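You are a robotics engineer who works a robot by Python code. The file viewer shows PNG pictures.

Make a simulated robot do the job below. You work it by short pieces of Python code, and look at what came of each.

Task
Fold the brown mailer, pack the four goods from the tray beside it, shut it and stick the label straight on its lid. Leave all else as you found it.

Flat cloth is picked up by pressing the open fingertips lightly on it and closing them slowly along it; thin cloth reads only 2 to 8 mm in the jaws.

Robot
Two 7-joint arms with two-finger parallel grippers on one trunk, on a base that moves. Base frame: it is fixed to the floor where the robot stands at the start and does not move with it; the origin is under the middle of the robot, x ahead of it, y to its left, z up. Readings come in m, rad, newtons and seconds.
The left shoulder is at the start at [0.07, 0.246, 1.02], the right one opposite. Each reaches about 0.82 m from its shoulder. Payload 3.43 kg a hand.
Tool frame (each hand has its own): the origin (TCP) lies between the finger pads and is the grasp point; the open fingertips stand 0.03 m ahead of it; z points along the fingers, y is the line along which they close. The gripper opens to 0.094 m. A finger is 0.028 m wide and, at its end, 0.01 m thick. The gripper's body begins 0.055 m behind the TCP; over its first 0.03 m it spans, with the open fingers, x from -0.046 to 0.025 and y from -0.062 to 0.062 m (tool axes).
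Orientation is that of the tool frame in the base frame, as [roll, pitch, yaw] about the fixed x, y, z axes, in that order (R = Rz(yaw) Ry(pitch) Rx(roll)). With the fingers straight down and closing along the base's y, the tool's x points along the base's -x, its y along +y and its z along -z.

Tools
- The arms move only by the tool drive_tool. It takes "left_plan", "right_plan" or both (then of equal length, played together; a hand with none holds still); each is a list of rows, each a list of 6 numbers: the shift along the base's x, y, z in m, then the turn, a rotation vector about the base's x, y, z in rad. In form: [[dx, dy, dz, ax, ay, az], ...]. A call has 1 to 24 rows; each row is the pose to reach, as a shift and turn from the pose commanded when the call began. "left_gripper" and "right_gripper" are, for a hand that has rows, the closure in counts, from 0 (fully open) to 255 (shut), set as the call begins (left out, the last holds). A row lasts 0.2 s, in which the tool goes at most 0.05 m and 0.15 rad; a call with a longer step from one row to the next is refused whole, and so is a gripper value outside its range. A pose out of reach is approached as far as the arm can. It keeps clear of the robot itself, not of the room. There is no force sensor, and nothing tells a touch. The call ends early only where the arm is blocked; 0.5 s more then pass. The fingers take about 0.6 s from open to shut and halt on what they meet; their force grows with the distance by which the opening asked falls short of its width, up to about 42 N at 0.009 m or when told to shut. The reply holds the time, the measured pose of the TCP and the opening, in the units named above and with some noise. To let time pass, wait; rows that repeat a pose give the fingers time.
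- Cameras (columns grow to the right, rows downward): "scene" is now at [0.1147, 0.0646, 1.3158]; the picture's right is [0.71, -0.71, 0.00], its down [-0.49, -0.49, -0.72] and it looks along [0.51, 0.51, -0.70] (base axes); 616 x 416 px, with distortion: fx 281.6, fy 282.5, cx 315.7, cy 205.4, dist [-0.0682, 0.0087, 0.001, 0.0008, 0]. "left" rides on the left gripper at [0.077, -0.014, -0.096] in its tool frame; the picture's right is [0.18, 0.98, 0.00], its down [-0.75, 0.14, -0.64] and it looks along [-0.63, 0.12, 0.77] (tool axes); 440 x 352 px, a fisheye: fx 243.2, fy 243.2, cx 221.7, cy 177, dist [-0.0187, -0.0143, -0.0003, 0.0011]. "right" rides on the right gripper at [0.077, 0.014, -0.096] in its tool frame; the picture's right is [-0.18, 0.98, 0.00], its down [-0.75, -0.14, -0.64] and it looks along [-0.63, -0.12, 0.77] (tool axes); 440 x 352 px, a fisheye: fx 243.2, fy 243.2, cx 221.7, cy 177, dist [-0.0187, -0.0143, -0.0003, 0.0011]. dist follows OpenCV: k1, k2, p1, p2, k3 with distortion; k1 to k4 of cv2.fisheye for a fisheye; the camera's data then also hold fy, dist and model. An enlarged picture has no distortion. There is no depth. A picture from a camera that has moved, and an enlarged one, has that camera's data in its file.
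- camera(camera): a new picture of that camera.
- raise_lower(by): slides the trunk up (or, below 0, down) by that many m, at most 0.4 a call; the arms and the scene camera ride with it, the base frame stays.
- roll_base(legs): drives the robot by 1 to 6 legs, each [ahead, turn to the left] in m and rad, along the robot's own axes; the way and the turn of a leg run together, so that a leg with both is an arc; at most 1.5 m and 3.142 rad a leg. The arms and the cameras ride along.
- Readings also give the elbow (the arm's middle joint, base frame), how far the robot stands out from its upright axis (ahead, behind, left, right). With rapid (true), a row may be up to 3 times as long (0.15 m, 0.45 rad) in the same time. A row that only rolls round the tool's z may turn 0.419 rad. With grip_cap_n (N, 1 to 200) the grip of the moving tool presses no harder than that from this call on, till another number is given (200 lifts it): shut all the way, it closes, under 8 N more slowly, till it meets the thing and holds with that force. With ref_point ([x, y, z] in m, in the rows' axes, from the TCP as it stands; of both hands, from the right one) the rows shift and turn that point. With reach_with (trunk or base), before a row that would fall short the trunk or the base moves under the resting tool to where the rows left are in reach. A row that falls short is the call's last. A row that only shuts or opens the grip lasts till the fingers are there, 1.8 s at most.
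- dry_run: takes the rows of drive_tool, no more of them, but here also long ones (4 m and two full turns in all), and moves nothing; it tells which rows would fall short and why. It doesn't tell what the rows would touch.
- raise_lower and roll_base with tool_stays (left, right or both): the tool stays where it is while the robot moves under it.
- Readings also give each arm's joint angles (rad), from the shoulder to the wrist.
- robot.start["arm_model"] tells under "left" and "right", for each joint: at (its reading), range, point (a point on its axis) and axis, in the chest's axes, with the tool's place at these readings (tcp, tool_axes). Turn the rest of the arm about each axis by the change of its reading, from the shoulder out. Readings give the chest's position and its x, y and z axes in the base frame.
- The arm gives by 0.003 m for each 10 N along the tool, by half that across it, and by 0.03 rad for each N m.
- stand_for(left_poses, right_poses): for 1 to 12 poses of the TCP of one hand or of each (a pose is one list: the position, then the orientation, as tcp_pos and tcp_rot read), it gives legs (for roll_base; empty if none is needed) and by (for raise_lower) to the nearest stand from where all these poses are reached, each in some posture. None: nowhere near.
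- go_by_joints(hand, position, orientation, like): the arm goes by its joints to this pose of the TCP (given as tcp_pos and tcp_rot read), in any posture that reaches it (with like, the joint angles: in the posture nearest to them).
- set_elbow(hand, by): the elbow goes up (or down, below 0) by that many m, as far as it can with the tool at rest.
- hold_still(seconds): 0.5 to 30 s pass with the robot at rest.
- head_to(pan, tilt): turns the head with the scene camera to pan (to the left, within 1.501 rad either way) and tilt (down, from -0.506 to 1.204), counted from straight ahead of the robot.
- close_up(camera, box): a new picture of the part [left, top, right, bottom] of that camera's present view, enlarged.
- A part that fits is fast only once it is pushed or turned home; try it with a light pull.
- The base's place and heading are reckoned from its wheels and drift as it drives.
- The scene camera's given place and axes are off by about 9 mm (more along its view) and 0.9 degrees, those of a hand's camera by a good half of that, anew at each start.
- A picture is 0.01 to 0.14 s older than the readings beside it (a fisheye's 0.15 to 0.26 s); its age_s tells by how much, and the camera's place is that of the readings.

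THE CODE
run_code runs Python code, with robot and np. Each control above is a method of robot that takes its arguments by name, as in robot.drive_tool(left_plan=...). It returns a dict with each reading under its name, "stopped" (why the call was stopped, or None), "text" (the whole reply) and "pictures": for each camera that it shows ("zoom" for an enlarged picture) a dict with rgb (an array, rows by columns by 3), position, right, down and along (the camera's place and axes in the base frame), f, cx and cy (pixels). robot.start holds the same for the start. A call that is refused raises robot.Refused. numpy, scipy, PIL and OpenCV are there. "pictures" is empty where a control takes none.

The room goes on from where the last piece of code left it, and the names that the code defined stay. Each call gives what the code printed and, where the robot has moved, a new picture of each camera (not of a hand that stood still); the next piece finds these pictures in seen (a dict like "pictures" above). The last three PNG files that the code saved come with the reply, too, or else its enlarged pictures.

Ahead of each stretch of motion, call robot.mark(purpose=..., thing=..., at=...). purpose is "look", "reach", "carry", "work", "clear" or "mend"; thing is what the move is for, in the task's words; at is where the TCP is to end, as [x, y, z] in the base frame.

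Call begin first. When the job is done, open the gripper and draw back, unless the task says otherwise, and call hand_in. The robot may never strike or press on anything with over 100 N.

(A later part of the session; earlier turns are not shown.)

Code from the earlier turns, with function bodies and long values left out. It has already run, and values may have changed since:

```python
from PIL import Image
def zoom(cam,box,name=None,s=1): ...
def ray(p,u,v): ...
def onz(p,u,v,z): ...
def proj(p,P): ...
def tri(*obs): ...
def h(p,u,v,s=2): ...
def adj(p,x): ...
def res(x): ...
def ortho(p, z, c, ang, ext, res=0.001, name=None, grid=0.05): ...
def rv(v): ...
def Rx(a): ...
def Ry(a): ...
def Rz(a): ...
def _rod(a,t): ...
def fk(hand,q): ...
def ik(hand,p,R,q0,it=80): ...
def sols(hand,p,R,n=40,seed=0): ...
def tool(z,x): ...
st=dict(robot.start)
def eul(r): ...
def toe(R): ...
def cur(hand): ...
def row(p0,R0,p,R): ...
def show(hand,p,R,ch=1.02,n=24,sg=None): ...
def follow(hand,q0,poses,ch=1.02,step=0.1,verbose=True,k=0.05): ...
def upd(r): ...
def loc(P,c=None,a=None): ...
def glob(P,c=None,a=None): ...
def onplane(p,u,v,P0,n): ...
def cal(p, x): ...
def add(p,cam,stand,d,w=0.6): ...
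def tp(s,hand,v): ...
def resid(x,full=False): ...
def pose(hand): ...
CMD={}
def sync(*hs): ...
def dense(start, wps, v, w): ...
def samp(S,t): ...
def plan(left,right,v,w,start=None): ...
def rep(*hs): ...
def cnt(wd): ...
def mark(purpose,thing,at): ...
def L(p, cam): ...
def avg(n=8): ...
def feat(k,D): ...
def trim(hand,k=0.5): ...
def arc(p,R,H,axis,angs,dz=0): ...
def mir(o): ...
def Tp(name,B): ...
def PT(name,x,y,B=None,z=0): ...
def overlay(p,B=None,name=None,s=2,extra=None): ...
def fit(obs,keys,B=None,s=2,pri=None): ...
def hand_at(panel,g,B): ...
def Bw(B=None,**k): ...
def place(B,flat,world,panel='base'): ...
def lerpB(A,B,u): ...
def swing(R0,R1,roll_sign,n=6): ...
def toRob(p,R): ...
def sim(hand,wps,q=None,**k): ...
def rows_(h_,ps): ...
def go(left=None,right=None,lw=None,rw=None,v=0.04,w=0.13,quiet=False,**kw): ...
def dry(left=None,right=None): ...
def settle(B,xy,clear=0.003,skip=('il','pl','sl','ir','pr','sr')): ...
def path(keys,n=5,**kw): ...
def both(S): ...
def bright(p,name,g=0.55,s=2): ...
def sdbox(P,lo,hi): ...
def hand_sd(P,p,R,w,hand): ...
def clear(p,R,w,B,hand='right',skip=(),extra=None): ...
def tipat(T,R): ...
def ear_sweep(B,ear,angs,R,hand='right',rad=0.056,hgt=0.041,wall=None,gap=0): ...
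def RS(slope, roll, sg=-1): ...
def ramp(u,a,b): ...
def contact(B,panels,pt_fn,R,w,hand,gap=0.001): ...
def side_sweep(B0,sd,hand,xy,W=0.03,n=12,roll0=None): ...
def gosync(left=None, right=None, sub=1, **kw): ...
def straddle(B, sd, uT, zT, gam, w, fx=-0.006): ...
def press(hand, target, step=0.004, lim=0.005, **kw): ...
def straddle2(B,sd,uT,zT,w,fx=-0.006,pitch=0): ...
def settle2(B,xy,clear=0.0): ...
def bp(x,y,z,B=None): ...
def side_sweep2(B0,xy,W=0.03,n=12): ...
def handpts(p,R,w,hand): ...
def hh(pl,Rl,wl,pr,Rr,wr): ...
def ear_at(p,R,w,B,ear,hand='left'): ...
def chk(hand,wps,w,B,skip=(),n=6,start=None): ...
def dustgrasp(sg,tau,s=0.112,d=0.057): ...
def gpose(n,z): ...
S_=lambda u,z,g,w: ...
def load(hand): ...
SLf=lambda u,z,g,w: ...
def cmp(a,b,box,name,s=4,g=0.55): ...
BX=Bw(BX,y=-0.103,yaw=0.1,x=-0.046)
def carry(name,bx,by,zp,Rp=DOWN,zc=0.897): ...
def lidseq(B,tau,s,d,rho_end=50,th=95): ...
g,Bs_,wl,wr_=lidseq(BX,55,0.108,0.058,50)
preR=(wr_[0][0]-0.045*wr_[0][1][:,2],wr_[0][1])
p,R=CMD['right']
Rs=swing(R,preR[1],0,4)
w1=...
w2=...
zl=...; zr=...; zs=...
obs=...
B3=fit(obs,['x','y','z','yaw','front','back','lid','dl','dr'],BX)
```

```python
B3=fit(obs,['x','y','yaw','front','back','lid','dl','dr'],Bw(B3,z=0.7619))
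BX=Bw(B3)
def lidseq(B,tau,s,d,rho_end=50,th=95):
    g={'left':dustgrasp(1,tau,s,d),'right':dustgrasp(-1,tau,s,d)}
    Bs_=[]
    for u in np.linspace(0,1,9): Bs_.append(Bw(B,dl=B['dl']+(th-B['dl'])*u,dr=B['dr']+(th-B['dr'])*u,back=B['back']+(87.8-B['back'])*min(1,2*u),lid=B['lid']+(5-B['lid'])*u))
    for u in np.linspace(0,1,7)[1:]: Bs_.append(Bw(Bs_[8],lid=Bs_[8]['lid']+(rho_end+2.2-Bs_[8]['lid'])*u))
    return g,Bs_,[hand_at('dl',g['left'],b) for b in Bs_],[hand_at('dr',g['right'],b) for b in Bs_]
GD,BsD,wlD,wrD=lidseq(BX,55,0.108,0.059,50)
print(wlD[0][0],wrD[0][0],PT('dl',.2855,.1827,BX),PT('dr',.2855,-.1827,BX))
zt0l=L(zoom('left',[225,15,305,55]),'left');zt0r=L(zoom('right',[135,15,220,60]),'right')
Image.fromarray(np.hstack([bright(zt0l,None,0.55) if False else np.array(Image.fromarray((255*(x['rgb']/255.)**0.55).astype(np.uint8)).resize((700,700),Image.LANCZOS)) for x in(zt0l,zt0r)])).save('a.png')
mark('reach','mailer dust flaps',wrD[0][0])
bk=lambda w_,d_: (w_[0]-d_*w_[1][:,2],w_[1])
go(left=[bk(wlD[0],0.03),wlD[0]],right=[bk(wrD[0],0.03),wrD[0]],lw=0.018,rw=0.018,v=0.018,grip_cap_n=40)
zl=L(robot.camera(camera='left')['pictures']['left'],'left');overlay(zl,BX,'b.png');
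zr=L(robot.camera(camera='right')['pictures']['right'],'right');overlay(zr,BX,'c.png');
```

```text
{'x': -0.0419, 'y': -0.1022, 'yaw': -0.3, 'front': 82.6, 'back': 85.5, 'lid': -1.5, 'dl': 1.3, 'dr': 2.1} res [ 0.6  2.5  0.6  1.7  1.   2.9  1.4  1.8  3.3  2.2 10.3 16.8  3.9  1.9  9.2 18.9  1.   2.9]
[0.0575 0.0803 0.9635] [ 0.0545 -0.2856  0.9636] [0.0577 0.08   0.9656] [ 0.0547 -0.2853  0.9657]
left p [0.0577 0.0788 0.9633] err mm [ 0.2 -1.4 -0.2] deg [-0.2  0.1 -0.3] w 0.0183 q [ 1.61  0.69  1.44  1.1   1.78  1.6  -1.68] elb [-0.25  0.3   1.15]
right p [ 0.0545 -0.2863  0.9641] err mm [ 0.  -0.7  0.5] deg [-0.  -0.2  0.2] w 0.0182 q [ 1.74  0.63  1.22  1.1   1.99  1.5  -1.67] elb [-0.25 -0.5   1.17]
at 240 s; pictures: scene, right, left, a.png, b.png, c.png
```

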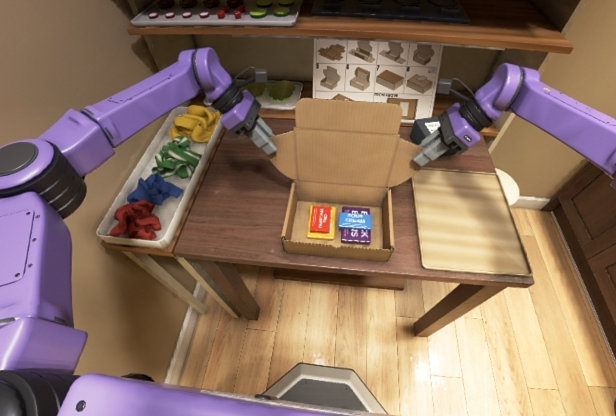

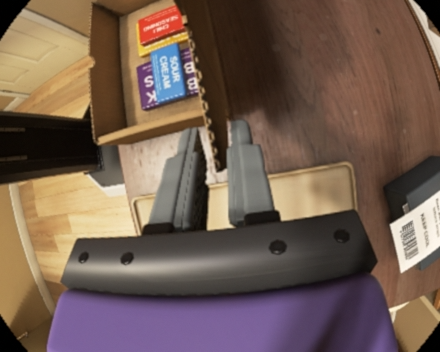

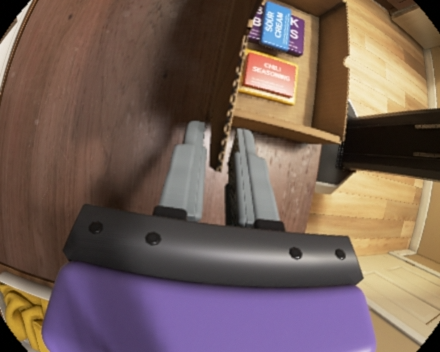

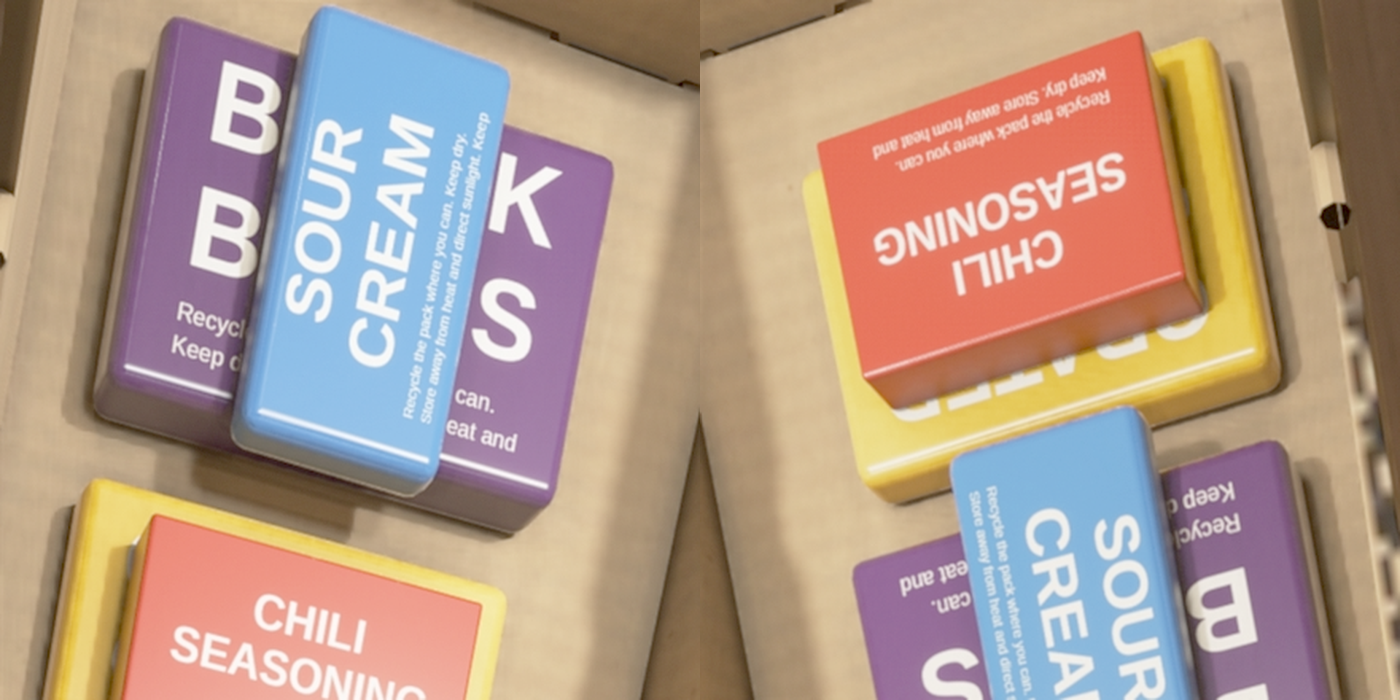

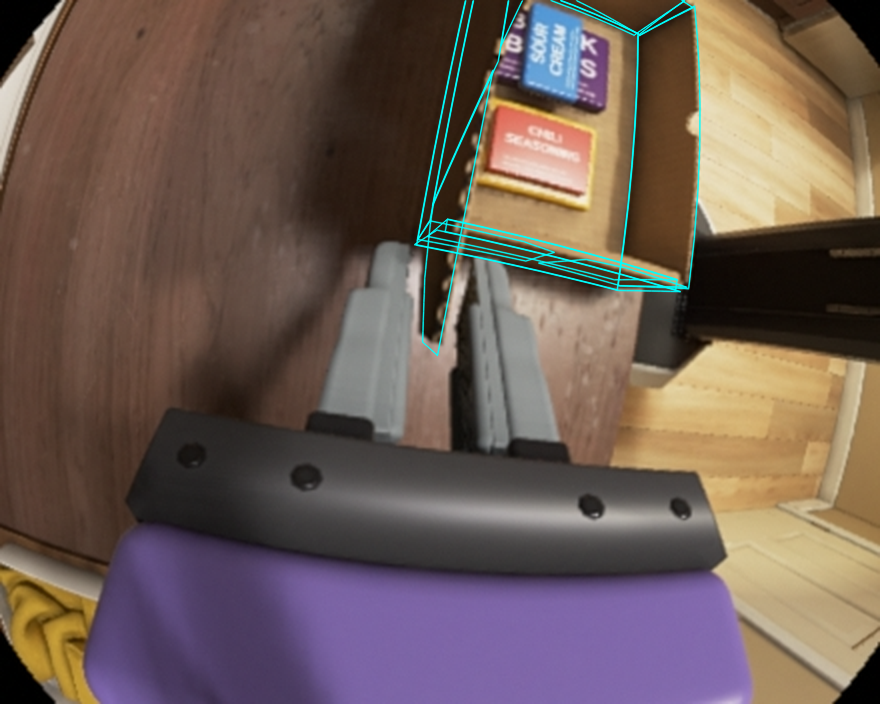

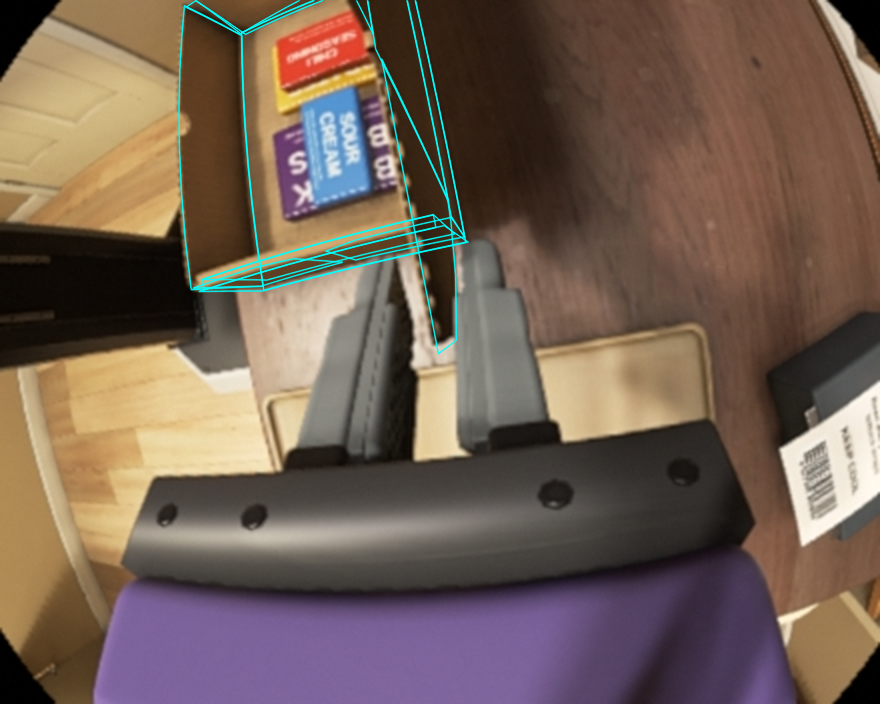

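```python
zL,zR=obs[10][0],obs[14][0]
ob2=[(zL,'base',.06,-.117,364,138),(zL,'base',.026,-.117,434,163),(zL,'base',-.026,-.117,538,202),(zL,'base',-.06,-.117,603,226),(zR,'base',-.06,.117,274,218),(zR,'base',-.026,.117,343,195),(zR,'base',.026,.117,453,157),(zR,'base',.06,.117,524,133)]
B4=fit(ob2+[obs[i] for i in(4,5,6,7,8,9,12,13,16,17)],['x','y','yaw','front','back'],BX)
B4=fit([obs[i] for i in(0,1,2,3,10,14)],['lid','dl','dr'],B4)
print(PT('lid',.159,0,B4),PT('lid',.159,0,BX))
```

```text
{'x': -0.0453, 'y': -0.1021, 'yaw': 0.1, 'front': 85.2, 'back': 84.5} res [4.1 4.2 3.  2.5 5.1 4.3 4.3 3.3 0.8 3.5 1.  1.1 1.2 1.5 3.3 0.4 1.9 3.8]
{'lid': -0.4, 'dl': -1.4, 'dr': 1.7} res [ 1.5  3.3  1.3  2.6  8.3 11. ]
[ 0.0432 -0.1019  0.8395] [ 0.0451 -0.1026  0.8397]
at 240 s; pictures: none, as the robot has not moved
```

```python
BX=Bw(B4,dl=0,dr=1.5,lid=-0.3)
def grasp_of(hand,pn,B): R,t=Tp(pn,B);return R.T@(CMD[hand][0]-t),R.T@CMD[hand][1]
gl=(grasp_of('left','dl',BX)[0]*[1,1,0],GD['left'][1]);gr=(grasp_of('right','dr',BX)[0]*[1,1,0],GD['right'][1])
print(grasp_of('left','dl',BX)[0],grasp_of('right','dr',BX)[0])
BsD=[Bw(BX,dl=BX['dl']+(95-BX['dl'])*u,dr=BX['dr']+(95-BX['dr'])*u,back=BX['back']+(87-BX['back'])*min(1,2*u),lid=BX['lid']+(6-BX['lid'])*u) for u in np.linspace(0,1,9)]
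BsD+=[Bw(BsD[8],lid=6+(53-6)*u) for u in np.linspace(0,1,7)[1:]]
wlD=[hand_at('dl',gl,b) for b in BsD];wrD=[hand_at('dr',gr,b) for b in BsD]
print([clear(p,R,0.002,b,'left',skip=('dl',)) for (p,R),b in zip(wlD,BsD)][-2:],[clear(p,R,0.002,b,'right',skip=('dr',)) for (p,R),b in zip(wrD,BsD)][-2:])
if dry(left=wlD,right=wrD):
    go(left=[CMD['left']],right=[CMD['right']],lw=0,rw=0,grip_cap_n=5)
    if max(st['left_width'],st['right_width'])<0.008:
        mark('work','mailer dust flaps',wrD[8][0])
        gosync(left=wlD[1:9],right=wrD[1:9],sub=2)
        zs=L(zoom('scene',[240,90,440,275]),'scene');overlay(zs,BsD[8],'a.png');
```

```text
[ 0.2839  0.1822 -0.0021] [ 0.2836 -0.1837 -0.0001]
[{}, {}] [{}, {}]
every row is in reach
left p [0.0578 0.0792 0.9632] err mm [ 0.4 -1.1 -0.3] deg [-0.1 -0.   0.2] w 0.0061 q [ 1.61  0.69  1.44  1.1   1.78  1.6  -1.67] elb [-0.25  0.3   1.14]
right p [ 0.0543 -0.2861  0.964 ] err mm [-0.3 -0.5  0.4] deg [-0.  -0.2  0.2] w 0.0061 q [ 1.73  0.63  1.22  1.1   1.99  1.5  -1.67] elb [-0.25 -0.5   1.17]
left p [-0.0372  0.0024  0.9604] err mm [-0.9 -1.9 -0.4] deg [-0.2 -0.3 -0.1] w 0.0061 q [1.72 0.73 1.33 2.09 0.44 1.6  1.11] elb [-0.26  0.31  1.17]
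right p [-0.0387 -0.2089  0.9613] err mm [-1.3 -0.5  0.8] deg [0.3 0.  0.1] w 0.0061 q [2.02 0.58 1.03 2.05 0.68 1.35 1.33] elb [-0.26 -0.49  1.24]
at 245 s; pictures: scene, right, left, a.png
```

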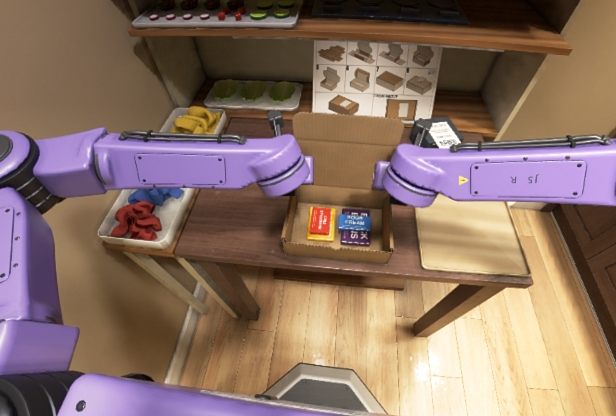

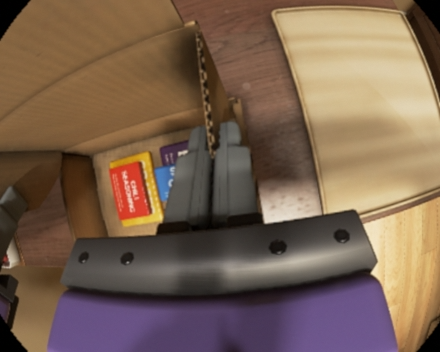

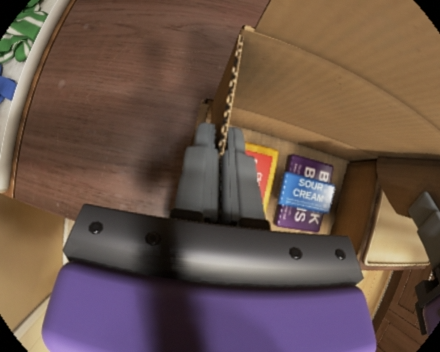

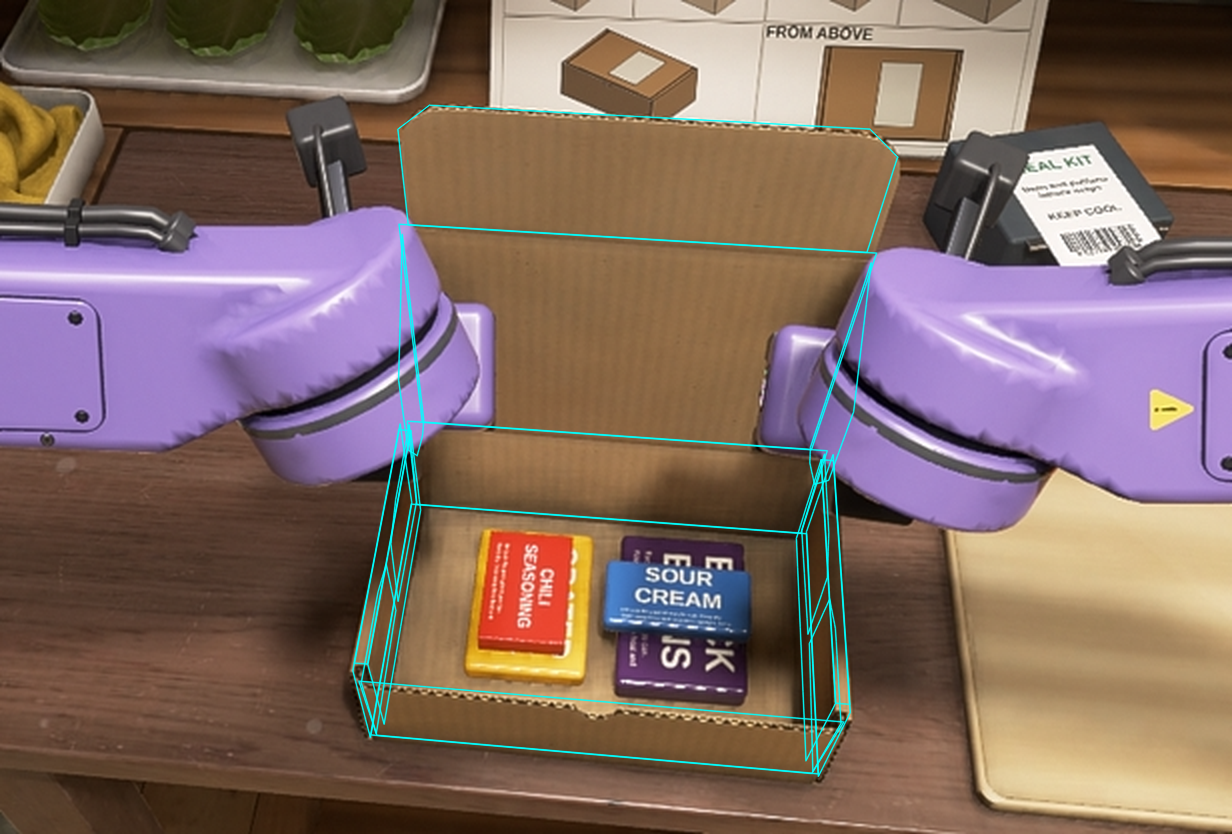

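```python
zl=L(zoom('left',[160,10,400,250]),'left');overlay(zl,BsD[8],'b.png');
zr=L(zoom('right',[40,10,280,250]),'right');overlay(zr,BsD[8],'c.png');
```

```text
at 245 s; pictures: b.png, c.png
```

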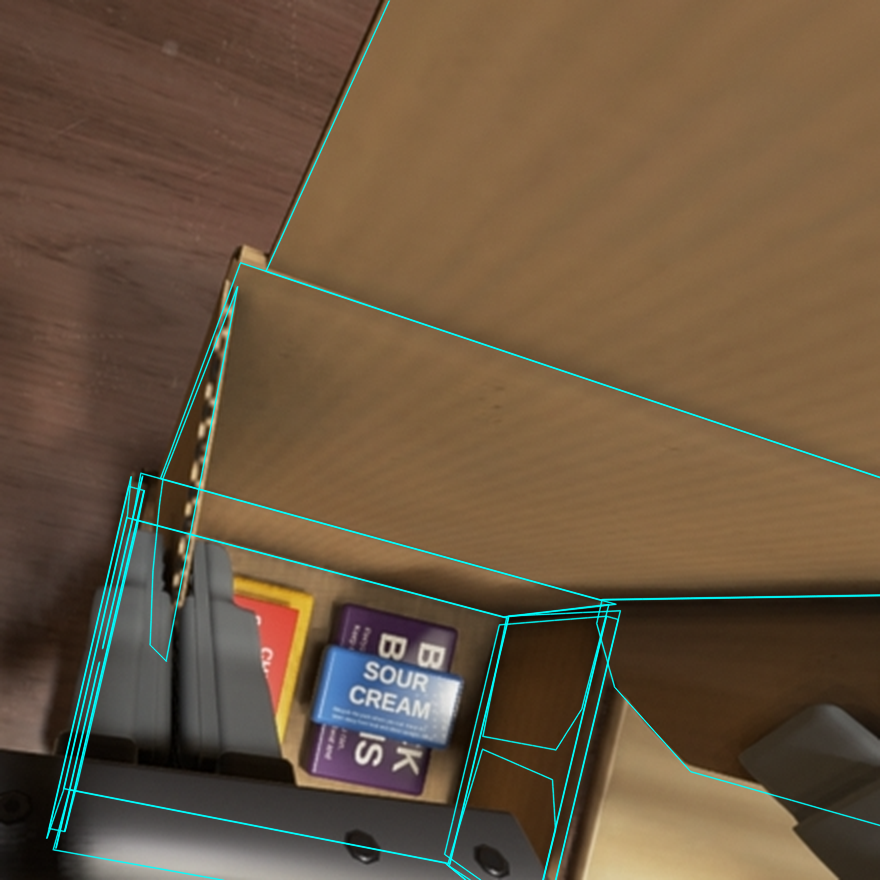

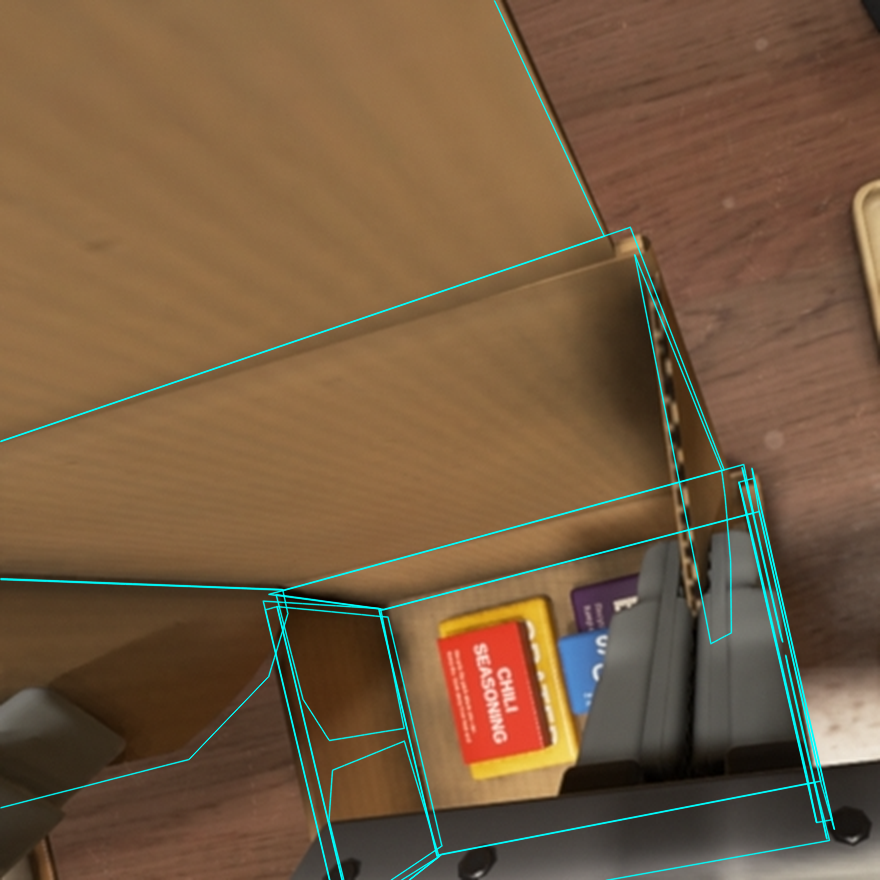

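```python
mark('work','mailer lid',wrD[-1][0])
gosync(left=wlD[9:],right=wrD[9:],sub=2)
zs=L(zoom('scene',[240,130,440,290]),'scene');overlay(zs,BsD[-1],'a.png');
zl=L(robot.camera(camera='left')['pictures']['left'],'left');overlay(zl,BsD[-1],'b.png');
zr=L(robot.camera(camera='right')['pictures']['right'],'right');overlay(zr,BsD[-1],'c.png');
```

```text
left p [-0.1018  0.0036  0.8666] err mm [-1.1 -0.5 -0.3] deg [-0.2 -0.2  0.1] w 0.0061 q [ 1.57  0.36  0.68  2.13 -1.08  2.38  1.55] elb [-0.21  0.22  1.12]
right p [-0.1015 -0.2091  0.8682] err mm [-0.5 -0.5  2.7] deg [-0.  -0.2 -0.2] w 0.0061 q [ 1.81 -0.04  0.46  2.11 -0.64  2.33  1.98] elb [-0.21 -0.33  1.18]
at 248 s; pictures: scene, right, left, a.png, b.png, c.png
```

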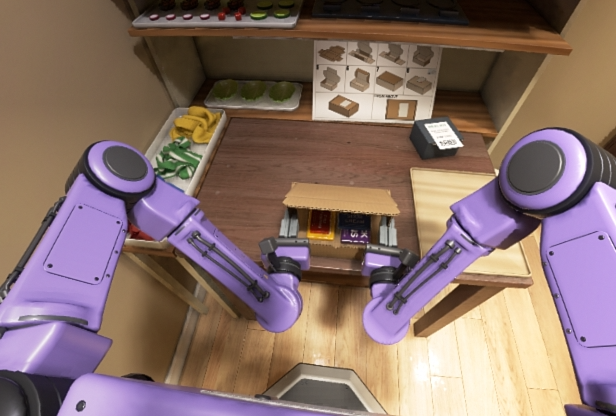

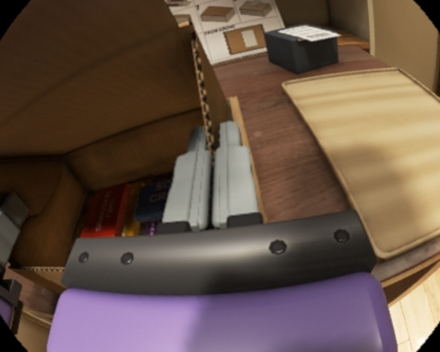

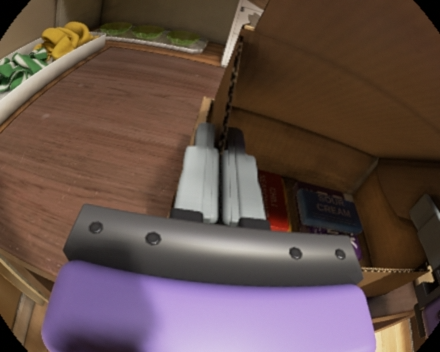

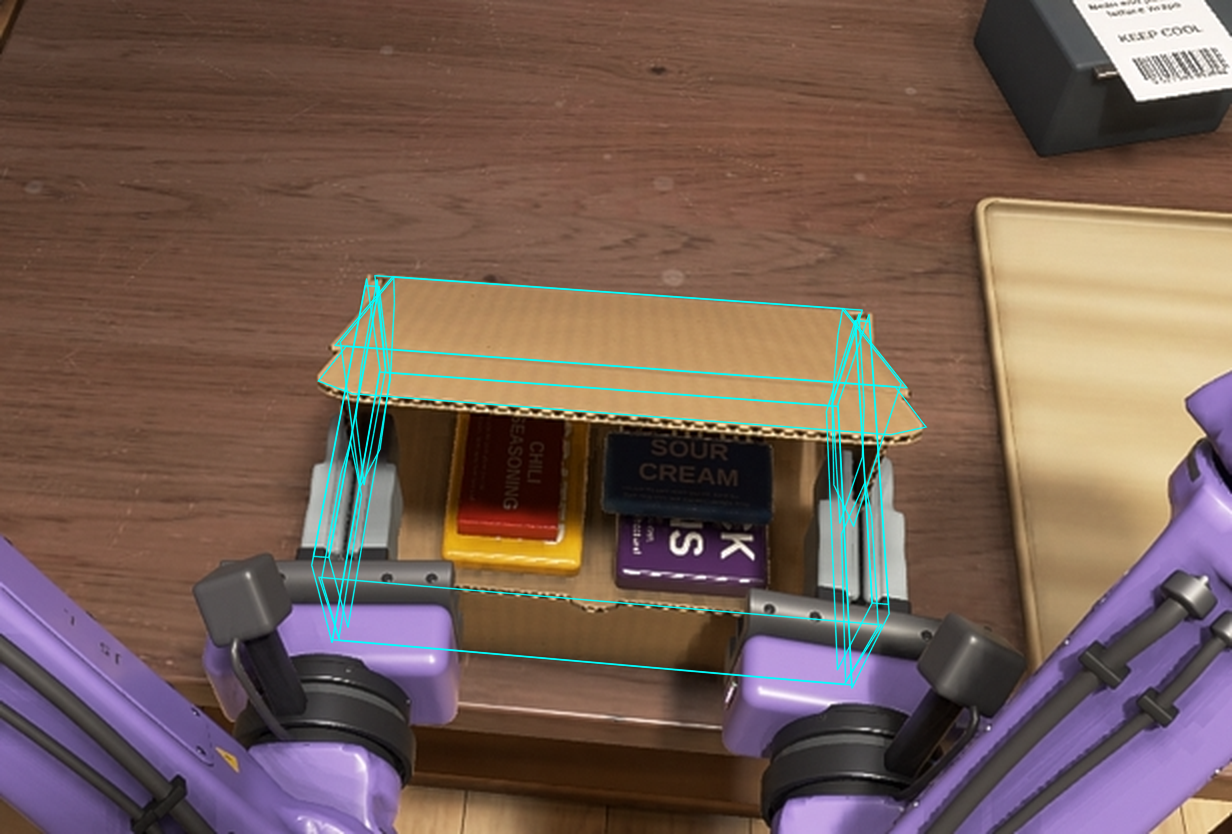

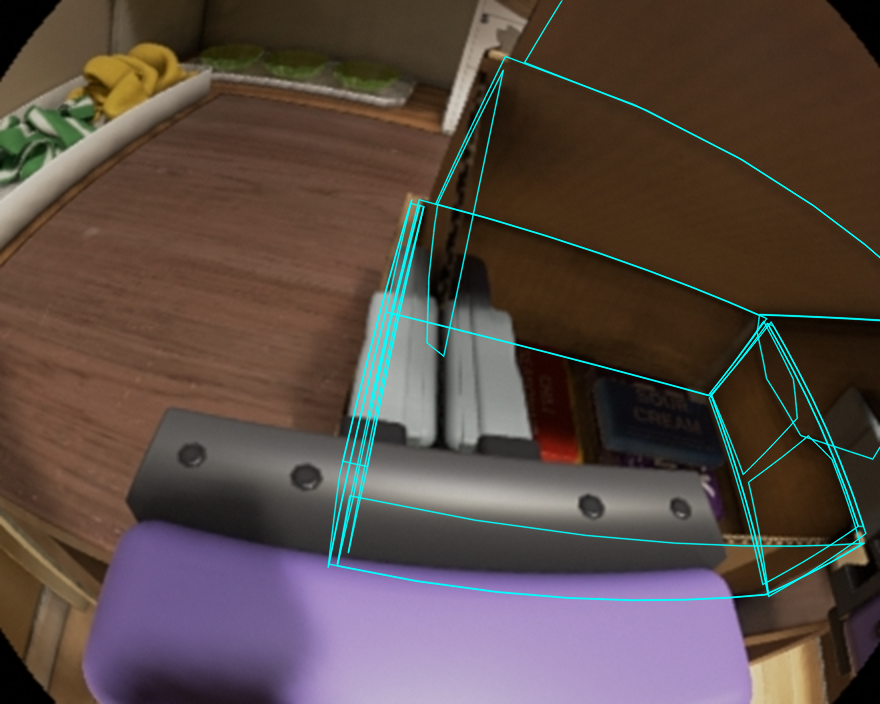

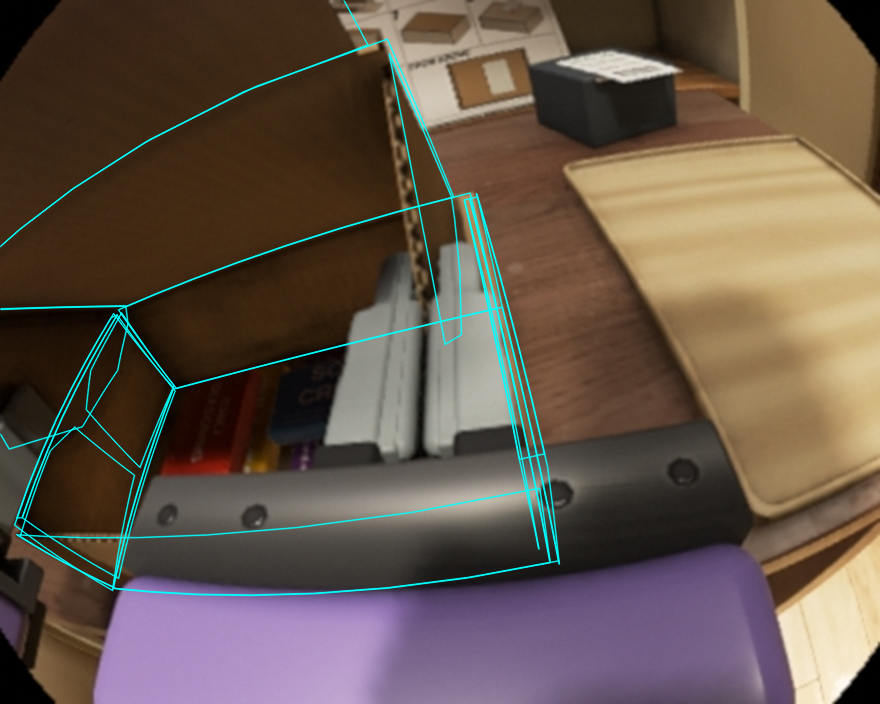

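```python
zlab_r2=L(zoom('right',[255,5,355,85]),'right');bright(zlab_r2,'b.png',0.8)
zsheet=L(zoom('scene',[310,30,440,125],'c.png',2),'scene')
zs=L(zoom('scene',[270,170,410,270],'a.png',2),'scene')
```

```text
at 248 s; pictures: b.png, c.png, a.png
```

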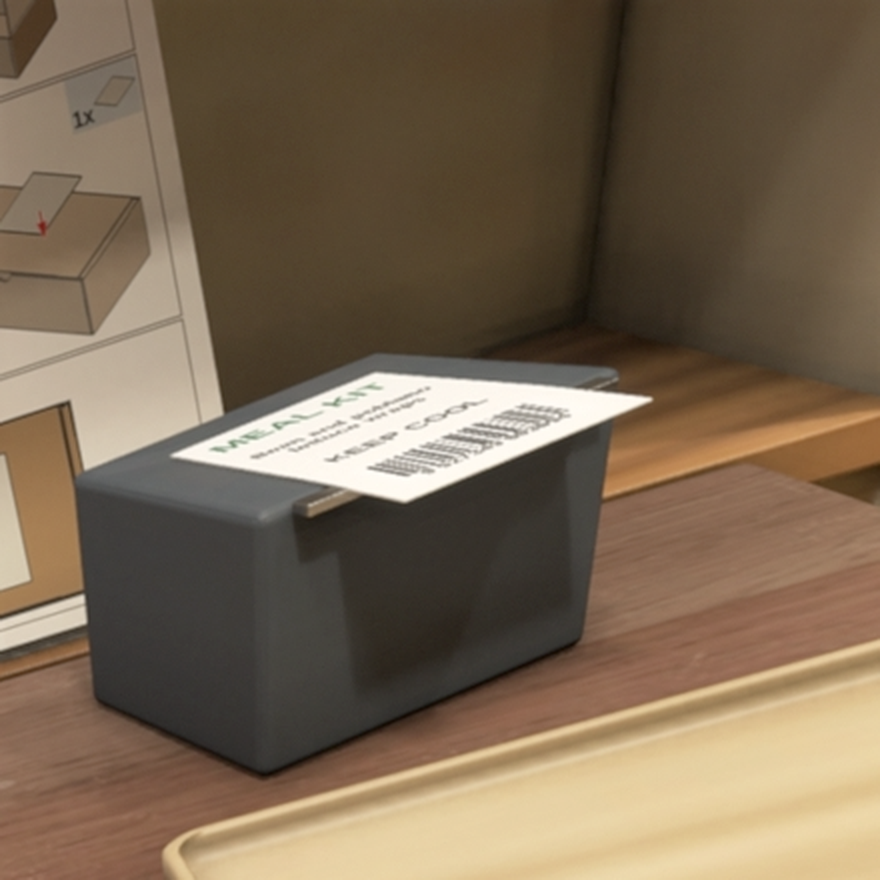

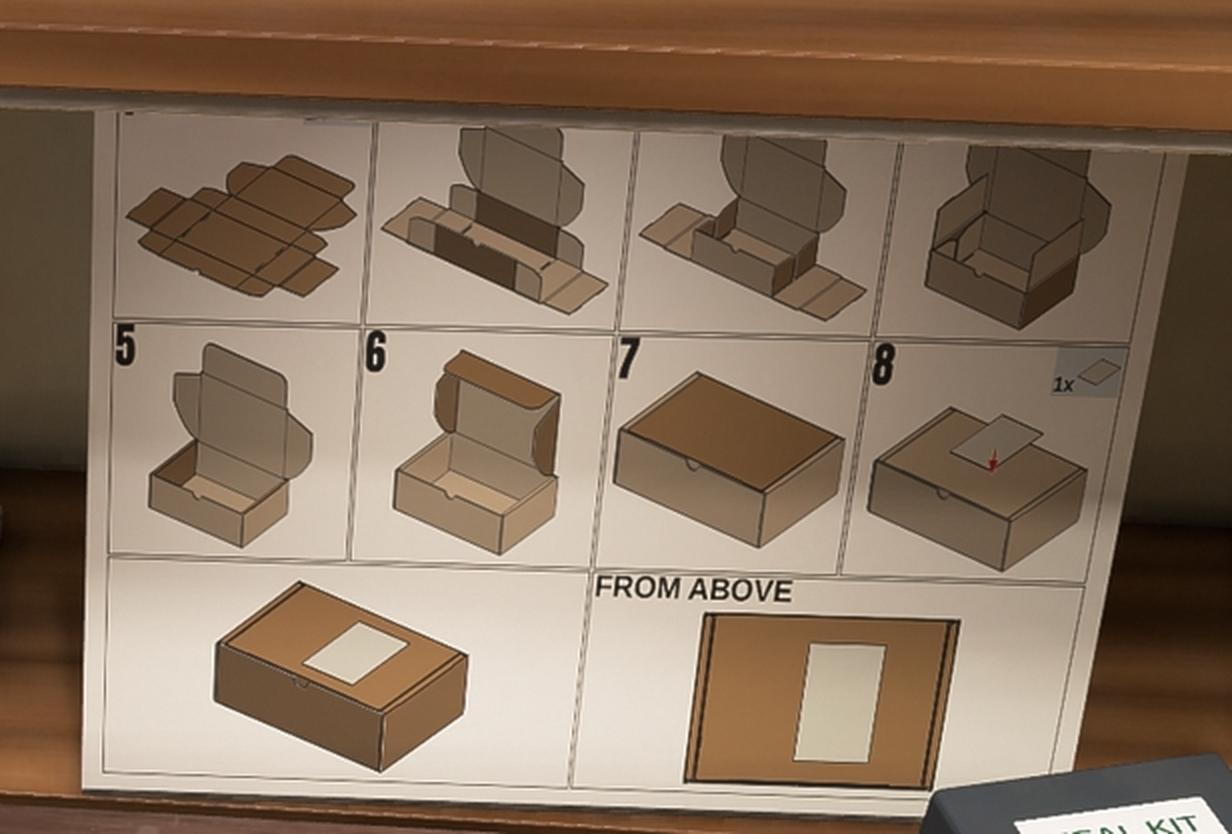

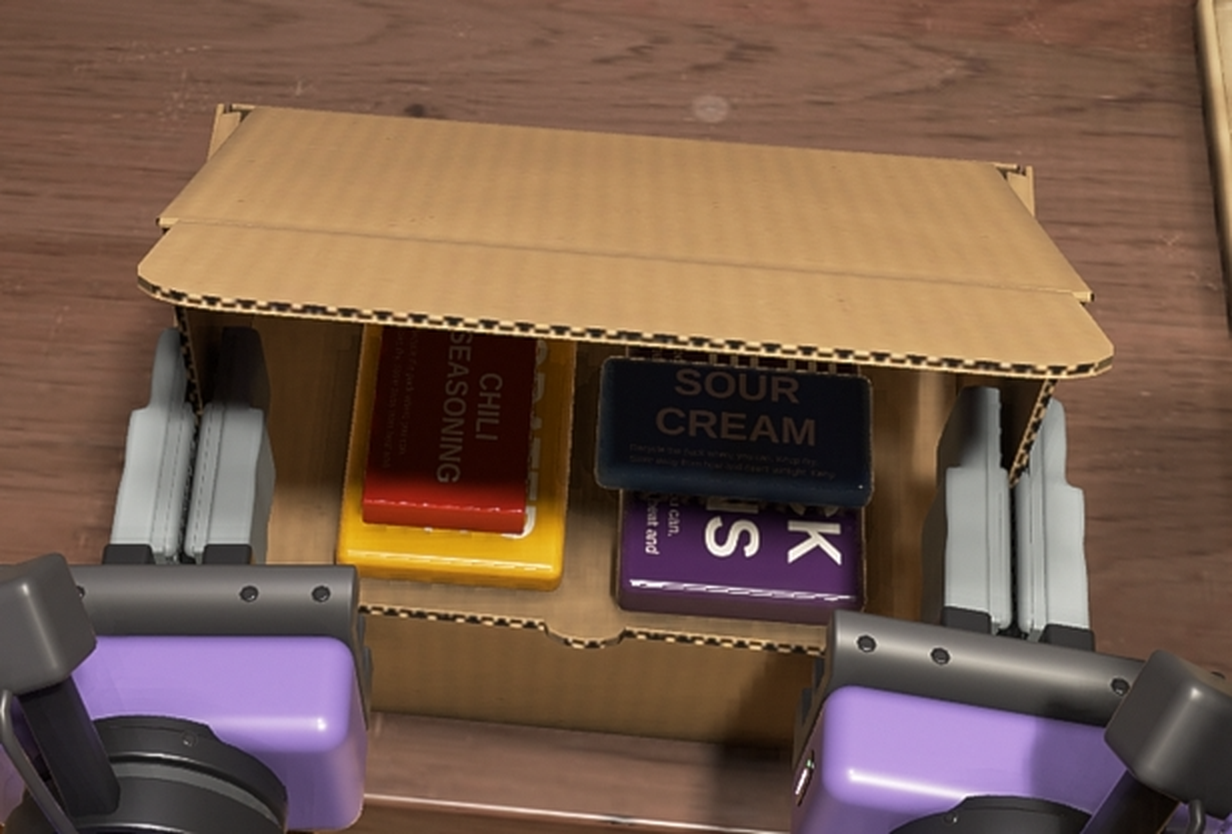

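```python
ob=[(zs,'back',.159,.1225,226,105),(zs,'back',.159,-.1225,1021,166),(zs,'lid',.3175,.1135,160,222),(zs,'lid',.3175,-.1135,1092,297),(zs,'front',-.158,.0102,543,624),(zs,'front',-.158,-.0102,624,633),(zl,'lid',.3175,.1135,490,53),(zr,'lid',.3175,-.1135,378,43)]
BX=fit(ob,['x','y','yaw','back','lid'],Bw(BsD[-1],front=85))
overlay(zs,BX,'a.png')
RV=lambda chi,yaw=0: Rz(yaw)@tool([np.sin(np.radians(chi)),0,-np.cos(np.radians(chi))],[0,1,0])
WV=0.051;YV=-0.025
def tuckpose(B,chi,hh_=0.036,gap=0.001,w=WV):
    R=RV(chi,B['yaw']);lead=R@[0,-w/2,0.03]
    return contact(B,['tuck'],lambda off: PT('tuck',0.3175+hh_,YV,B,z=-off)-lead,R,w,'right',gap),R
chi0=BX['back']+BX['lid']-90-46.6;print('chi',chi0)
phis=[-8,5,20,36,52,68,80,92,103]
TK=[tuckpose(Bw(BX,tuck=a),chi0) for a in phis]
for (p,R),a in zip(TK,phis): print(a,p,clear(p,R,WV,Bw(BX,tuck=max(a,0)),'right',skip=('tuck',)),hh(*CMD['left'],0.006,p,R,WV),clear(*CMD['left'],0.006,Bw(BX,tuck=max(a,0)),'left',skip=('dl',)))
p,R=CMD['right'];Rs=swing(R,TK[0][1],0,5)
w1=[(p-0.012*R[:,2],R,0.012),(p-0.05*R[:,2]+[0,-0.004,0.004],R)]
w2=[(np.array([-0.16,-0.25,0.925]),Rs[0]),(np.array([-0.16,-0.265,1.0]),Rs[1]),(np.array([-0.135,-0.22,1.05]),Rs[2]),(TK[0][0]+[-0.008,-0.03,0.03],Rs[3]),TK[0]]
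chk('right',w1,0.014,BX,skip=('dr',));chk('right',w2,WV,BX,start=w1[-1])
sim('right',w1+w2+TK[3::2]);dry(right=w1+w2+TK[1:])
```

```text
{'x': -0.0449, 'y': -0.1014, 'yaw': -0.4, 'back': 88.7, 'lid': 51.4} res [1.3 2.4 0.6 4.3 0.4 2.6 5.  1.7]
chi 3.5414059412568335
-8 [-0.0798 -0.1261  1.004 ] {} 97 {}
5 [-0.0877 -0.1261  0.9968] {} 89 {}
20 [-0.0935 -0.126   0.9876] {} 81 {}
36 [-0.0963 -0.126   0.9769] {} 74 {}
52 [-0.0956 -0.126   0.9654] {'f:lid': 7} 68 {}
68 [-0.0917 -0.1261  0.9551] {'f:lid': 2} 65 {'B:tuck': 7}
80 [-0.0867 -0.1261  0.9482] {'f:lid': 1} 65 {'B:tuck': 12}
92 [-0.1157 -0.1259  0.9703] {'f:lid': 1} 67 {'f:tuck': 1}
103 [-0.1213 -0.1258  0.9635] {'f:lid': 0} 63 {'f:tuck': -5}
[-0.1129 -0.208   0.8666] {}
[-0.1507 -0.2102  0.874 ] {}
[-0.16  -0.25   0.925] {}
[-0.16  -0.265  1.   ] {}
[-0.135 -0.22   1.05 ] {}
[-0.0878 -0.1561  1.034 ] {}
[-0.0798 -0.1261  1.004 ] {'f:tuck': 5}
   [ 1.8  -0.06  0.46  2.13 -0.66  2.39  1.95] [ 0.36 -0.21  0.04] err 0.000 jump 0.05
   [ 1.83 -0.16  0.45  2.23 -0.7   2.58  1.91] [ 0.35 -0.19  0.05] err 0.000 jump 0.10
   [ 2.05  0.27  0.56  2.49 -0.4   2.05  1.65] [ 0.33 -0.31  0.11] err 0.014 jump 0.11
   [2.5  0.53 0.71 2.49 0.53 1.33 1.17] [ 0.24 -0.38  0.19] err 0.046 jump 0.21
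   [2.61 0.6  0.87 2.37 1.16 1.21 0.43] [ 0.21 -0.39  0.21] err 0.033 jump 0.17
   [ 2.34  0.39  1.02  1.94  1.46  1.3  -0.23] [ 0.28 -0.33  0.18] err 0.000 jump 0.14
   [ 2.14  0.28  1.08  1.66  1.64  1.46 -0.82] [ 0.32 -0.3   0.14] err 0.000 jump 0.12
   [ 2.1   0.29  1.08  1.74  1.59  1.4  -0.73] [ 0.32 -0.3   0.13] err 0.000 jump 0.05
   [ 2.05  0.28  1.06  1.72  1.56  1.37 -0.71] [ 0.33 -0.3   0.12] err 0.000 jump 0.02
   [ 2.09  0.32  1.09  1.81  1.55  1.39 -0.66] [ 0.32 -0.31  0.13] err 0.000 jump 0.05
right hand would fall short: row 3, 4, 5, 6, 7 (row 3: joint 4 at its end (1 is at the shoulder); short by 0.01 m and 0.07 rad; another posture of the arm reaches the last pose; with reach_with the robot looks for a place from which the rows are in reach)
at 248 s; pictures: scene, a.png
```

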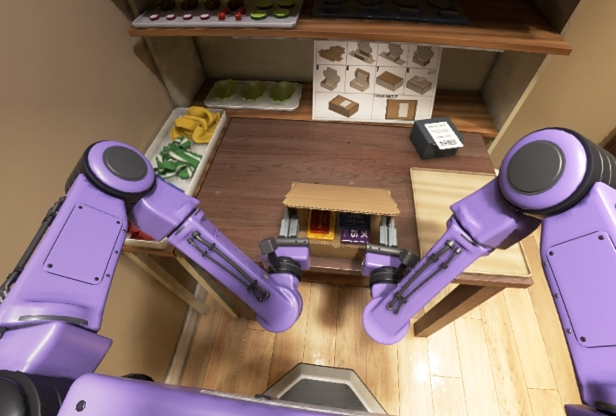

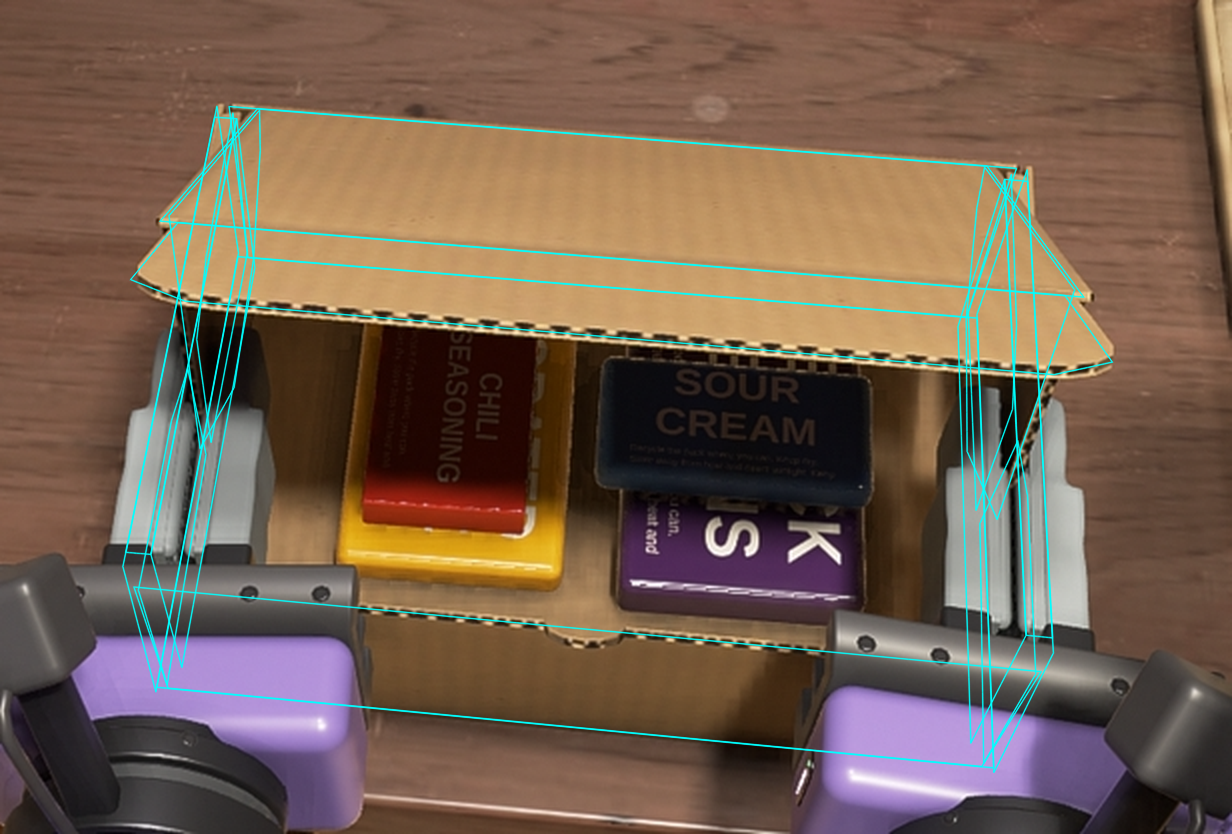

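```python
z1=L(zoom('left',[335,150,440,300]),'left');a=overlay(z1,BX);Image.fromarray((255*(a/255.)**0.5).astype(np.uint8)).save('a.png')
z2=L(zoom('right',[0,150,105,300]),'right');a=overlay(z2,BX);Image.fromarray((255*(a/255.)**0.5).astype(np.uint8)).save('b.png')
def vpose(B,chi,hh_=0.036,w=WV):
    R=RV(chi,B['yaw']);return PT('tuck',0.3175+hh_,YV,B,z=-0.001)-R@[0,-w/2,0.03],R
TK=[tuckpose(Bw(BX,tuck=a),chi0) if a<60 else vpose(Bw(BX,tuck=a),chi0) for a in phis]
for (p,R),a in zip(TK,phis): print(a,p,clear(p,R,WV,Bw(BX,tuck=max(a,0)),'right'))
p,R=CMD['right'];Rs=swing(R,TK[0][1],0,6)
w1=[(p-0.012*R[:,2],R,0.012),(p-0.042*R[:,2]+[0,-0.008,0.006],R)]
w2=[(np.array([-0.135,-0.28,0.895]),Rs[0]),(np.array([-0.095,-0.315,0.95]),Rs[1]),(np.array([-0.075,-0.29,1.015]),Rs[2]),(np.array([-0.075,-0.22,1.04]),Rs[4]),(TK[0][0]+[0,-0.02,0.02],TK[0][1]),TK[0]]
chk('right',w1,0.014,BX,skip=('dr',));chk('right',w2,WV,BX,start=w1[-1])
sim('right',w1+w2+TK[3::2]);dry(right=w1+w2+TK[1:])
```

```text
-8 [-0.0798 -0.1261  1.004 ] {'f:tuck': 5}
5 [-0.0877 -0.1261  0.9968] {'f:tuck': 1}
20 [-0.0935 -0.126   0.9876] {'f:tuck': 1}
36 [-0.0963 -0.126   0.9769] {'f:tuck': 1}
52 [-0.0956 -0.126   0.9654] {'f:lid': 7, 'f:tuck': 1}
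68 [-0.0927 -0.126   0.9569] {'f:lid': 2, 'f:tuck': 3}
80 [-0.0886 -0.1261  0.9505] {'f:lid': 0, 'f:tuck': 3}
92 [-0.0833 -0.1261  0.9452] {'f:lid': 0, 'f:tuck': 3}
103 [-0.0776 -0.1262  0.9413] {'f:lid': 1, 'f:tuck': 3}
[-0.1129 -0.208   0.8666] {}
[-0.1428 -0.2146  0.8752] {}
[-0.135 -0.28   0.895] {'f:dr': 6}
[-0.095 -0.315  0.95 ] {}
[-0.075 -0.29   1.015] {}
[-0.075 -0.22   1.04 ] {}
[-0.0798 -0.1461  1.024 ] {}
[-0.0798 -0.1261  1.004 ] {'f:tuck': 5}
   [ 1.8  -0.06  0.46  2.13 -0.66  2.39  1.95] [ 0.36 -0.21  0.04] err 0.000 jump 0.05
   [ 1.83 -0.12  0.45  2.22 -0.71  2.54  1.92] [ 0.35 -0.2   0.05] err 0.000 jump 0.08
   [ 2.03  0.3   0.4   2.45 -0.56  2.    1.79] [ 0.33 -0.32  0.1 ] err 0.000 jump 0.14
   [ 2.44  0.63  0.36  2.48 -0.02  1.26  1.48] [ 0.25 -0.41  0.17] err 0.001 jump 0.20
   [2.71 0.54 0.46 2.35 0.86 0.86 0.88] [ 0.2  -0.38  0.22] err 0.000 jump 0.24
   [ 2.51  0.46  0.79  1.96  1.69  1.16 -0.48] [ 0.24 -0.36  0.21] err 0.000 jump 0.19
   [ 2.29  0.28  0.96  1.69  1.81  1.39 -0.89] [ 0.3  -0.3   0.17] err 0.000 jump 0.10
   [ 2.22  0.23  0.99  1.66  1.77  1.37 -0.84] [ 0.31 -0.29  0.16] err 0.000 jump 0.03
   [ 2.18  0.25  0.99  1.74  1.72  1.31 -0.74] [ 0.31 -0.29  0.15] err 0.000 jump 0.05
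   [ 2.13  0.24  0.98  1.72  1.68  1.29 -0.72] [ 0.32 -0.29  0.14] err 0.000 jump 0.03
   [ 2.09  0.23  0.98  1.69  1.66  1.28 -0.73] [ 0.33 -0.29  0.13] err 0.000 jump 0.04
every row is in reach
at 248 s; pictures: scene, a.png, b.png
```

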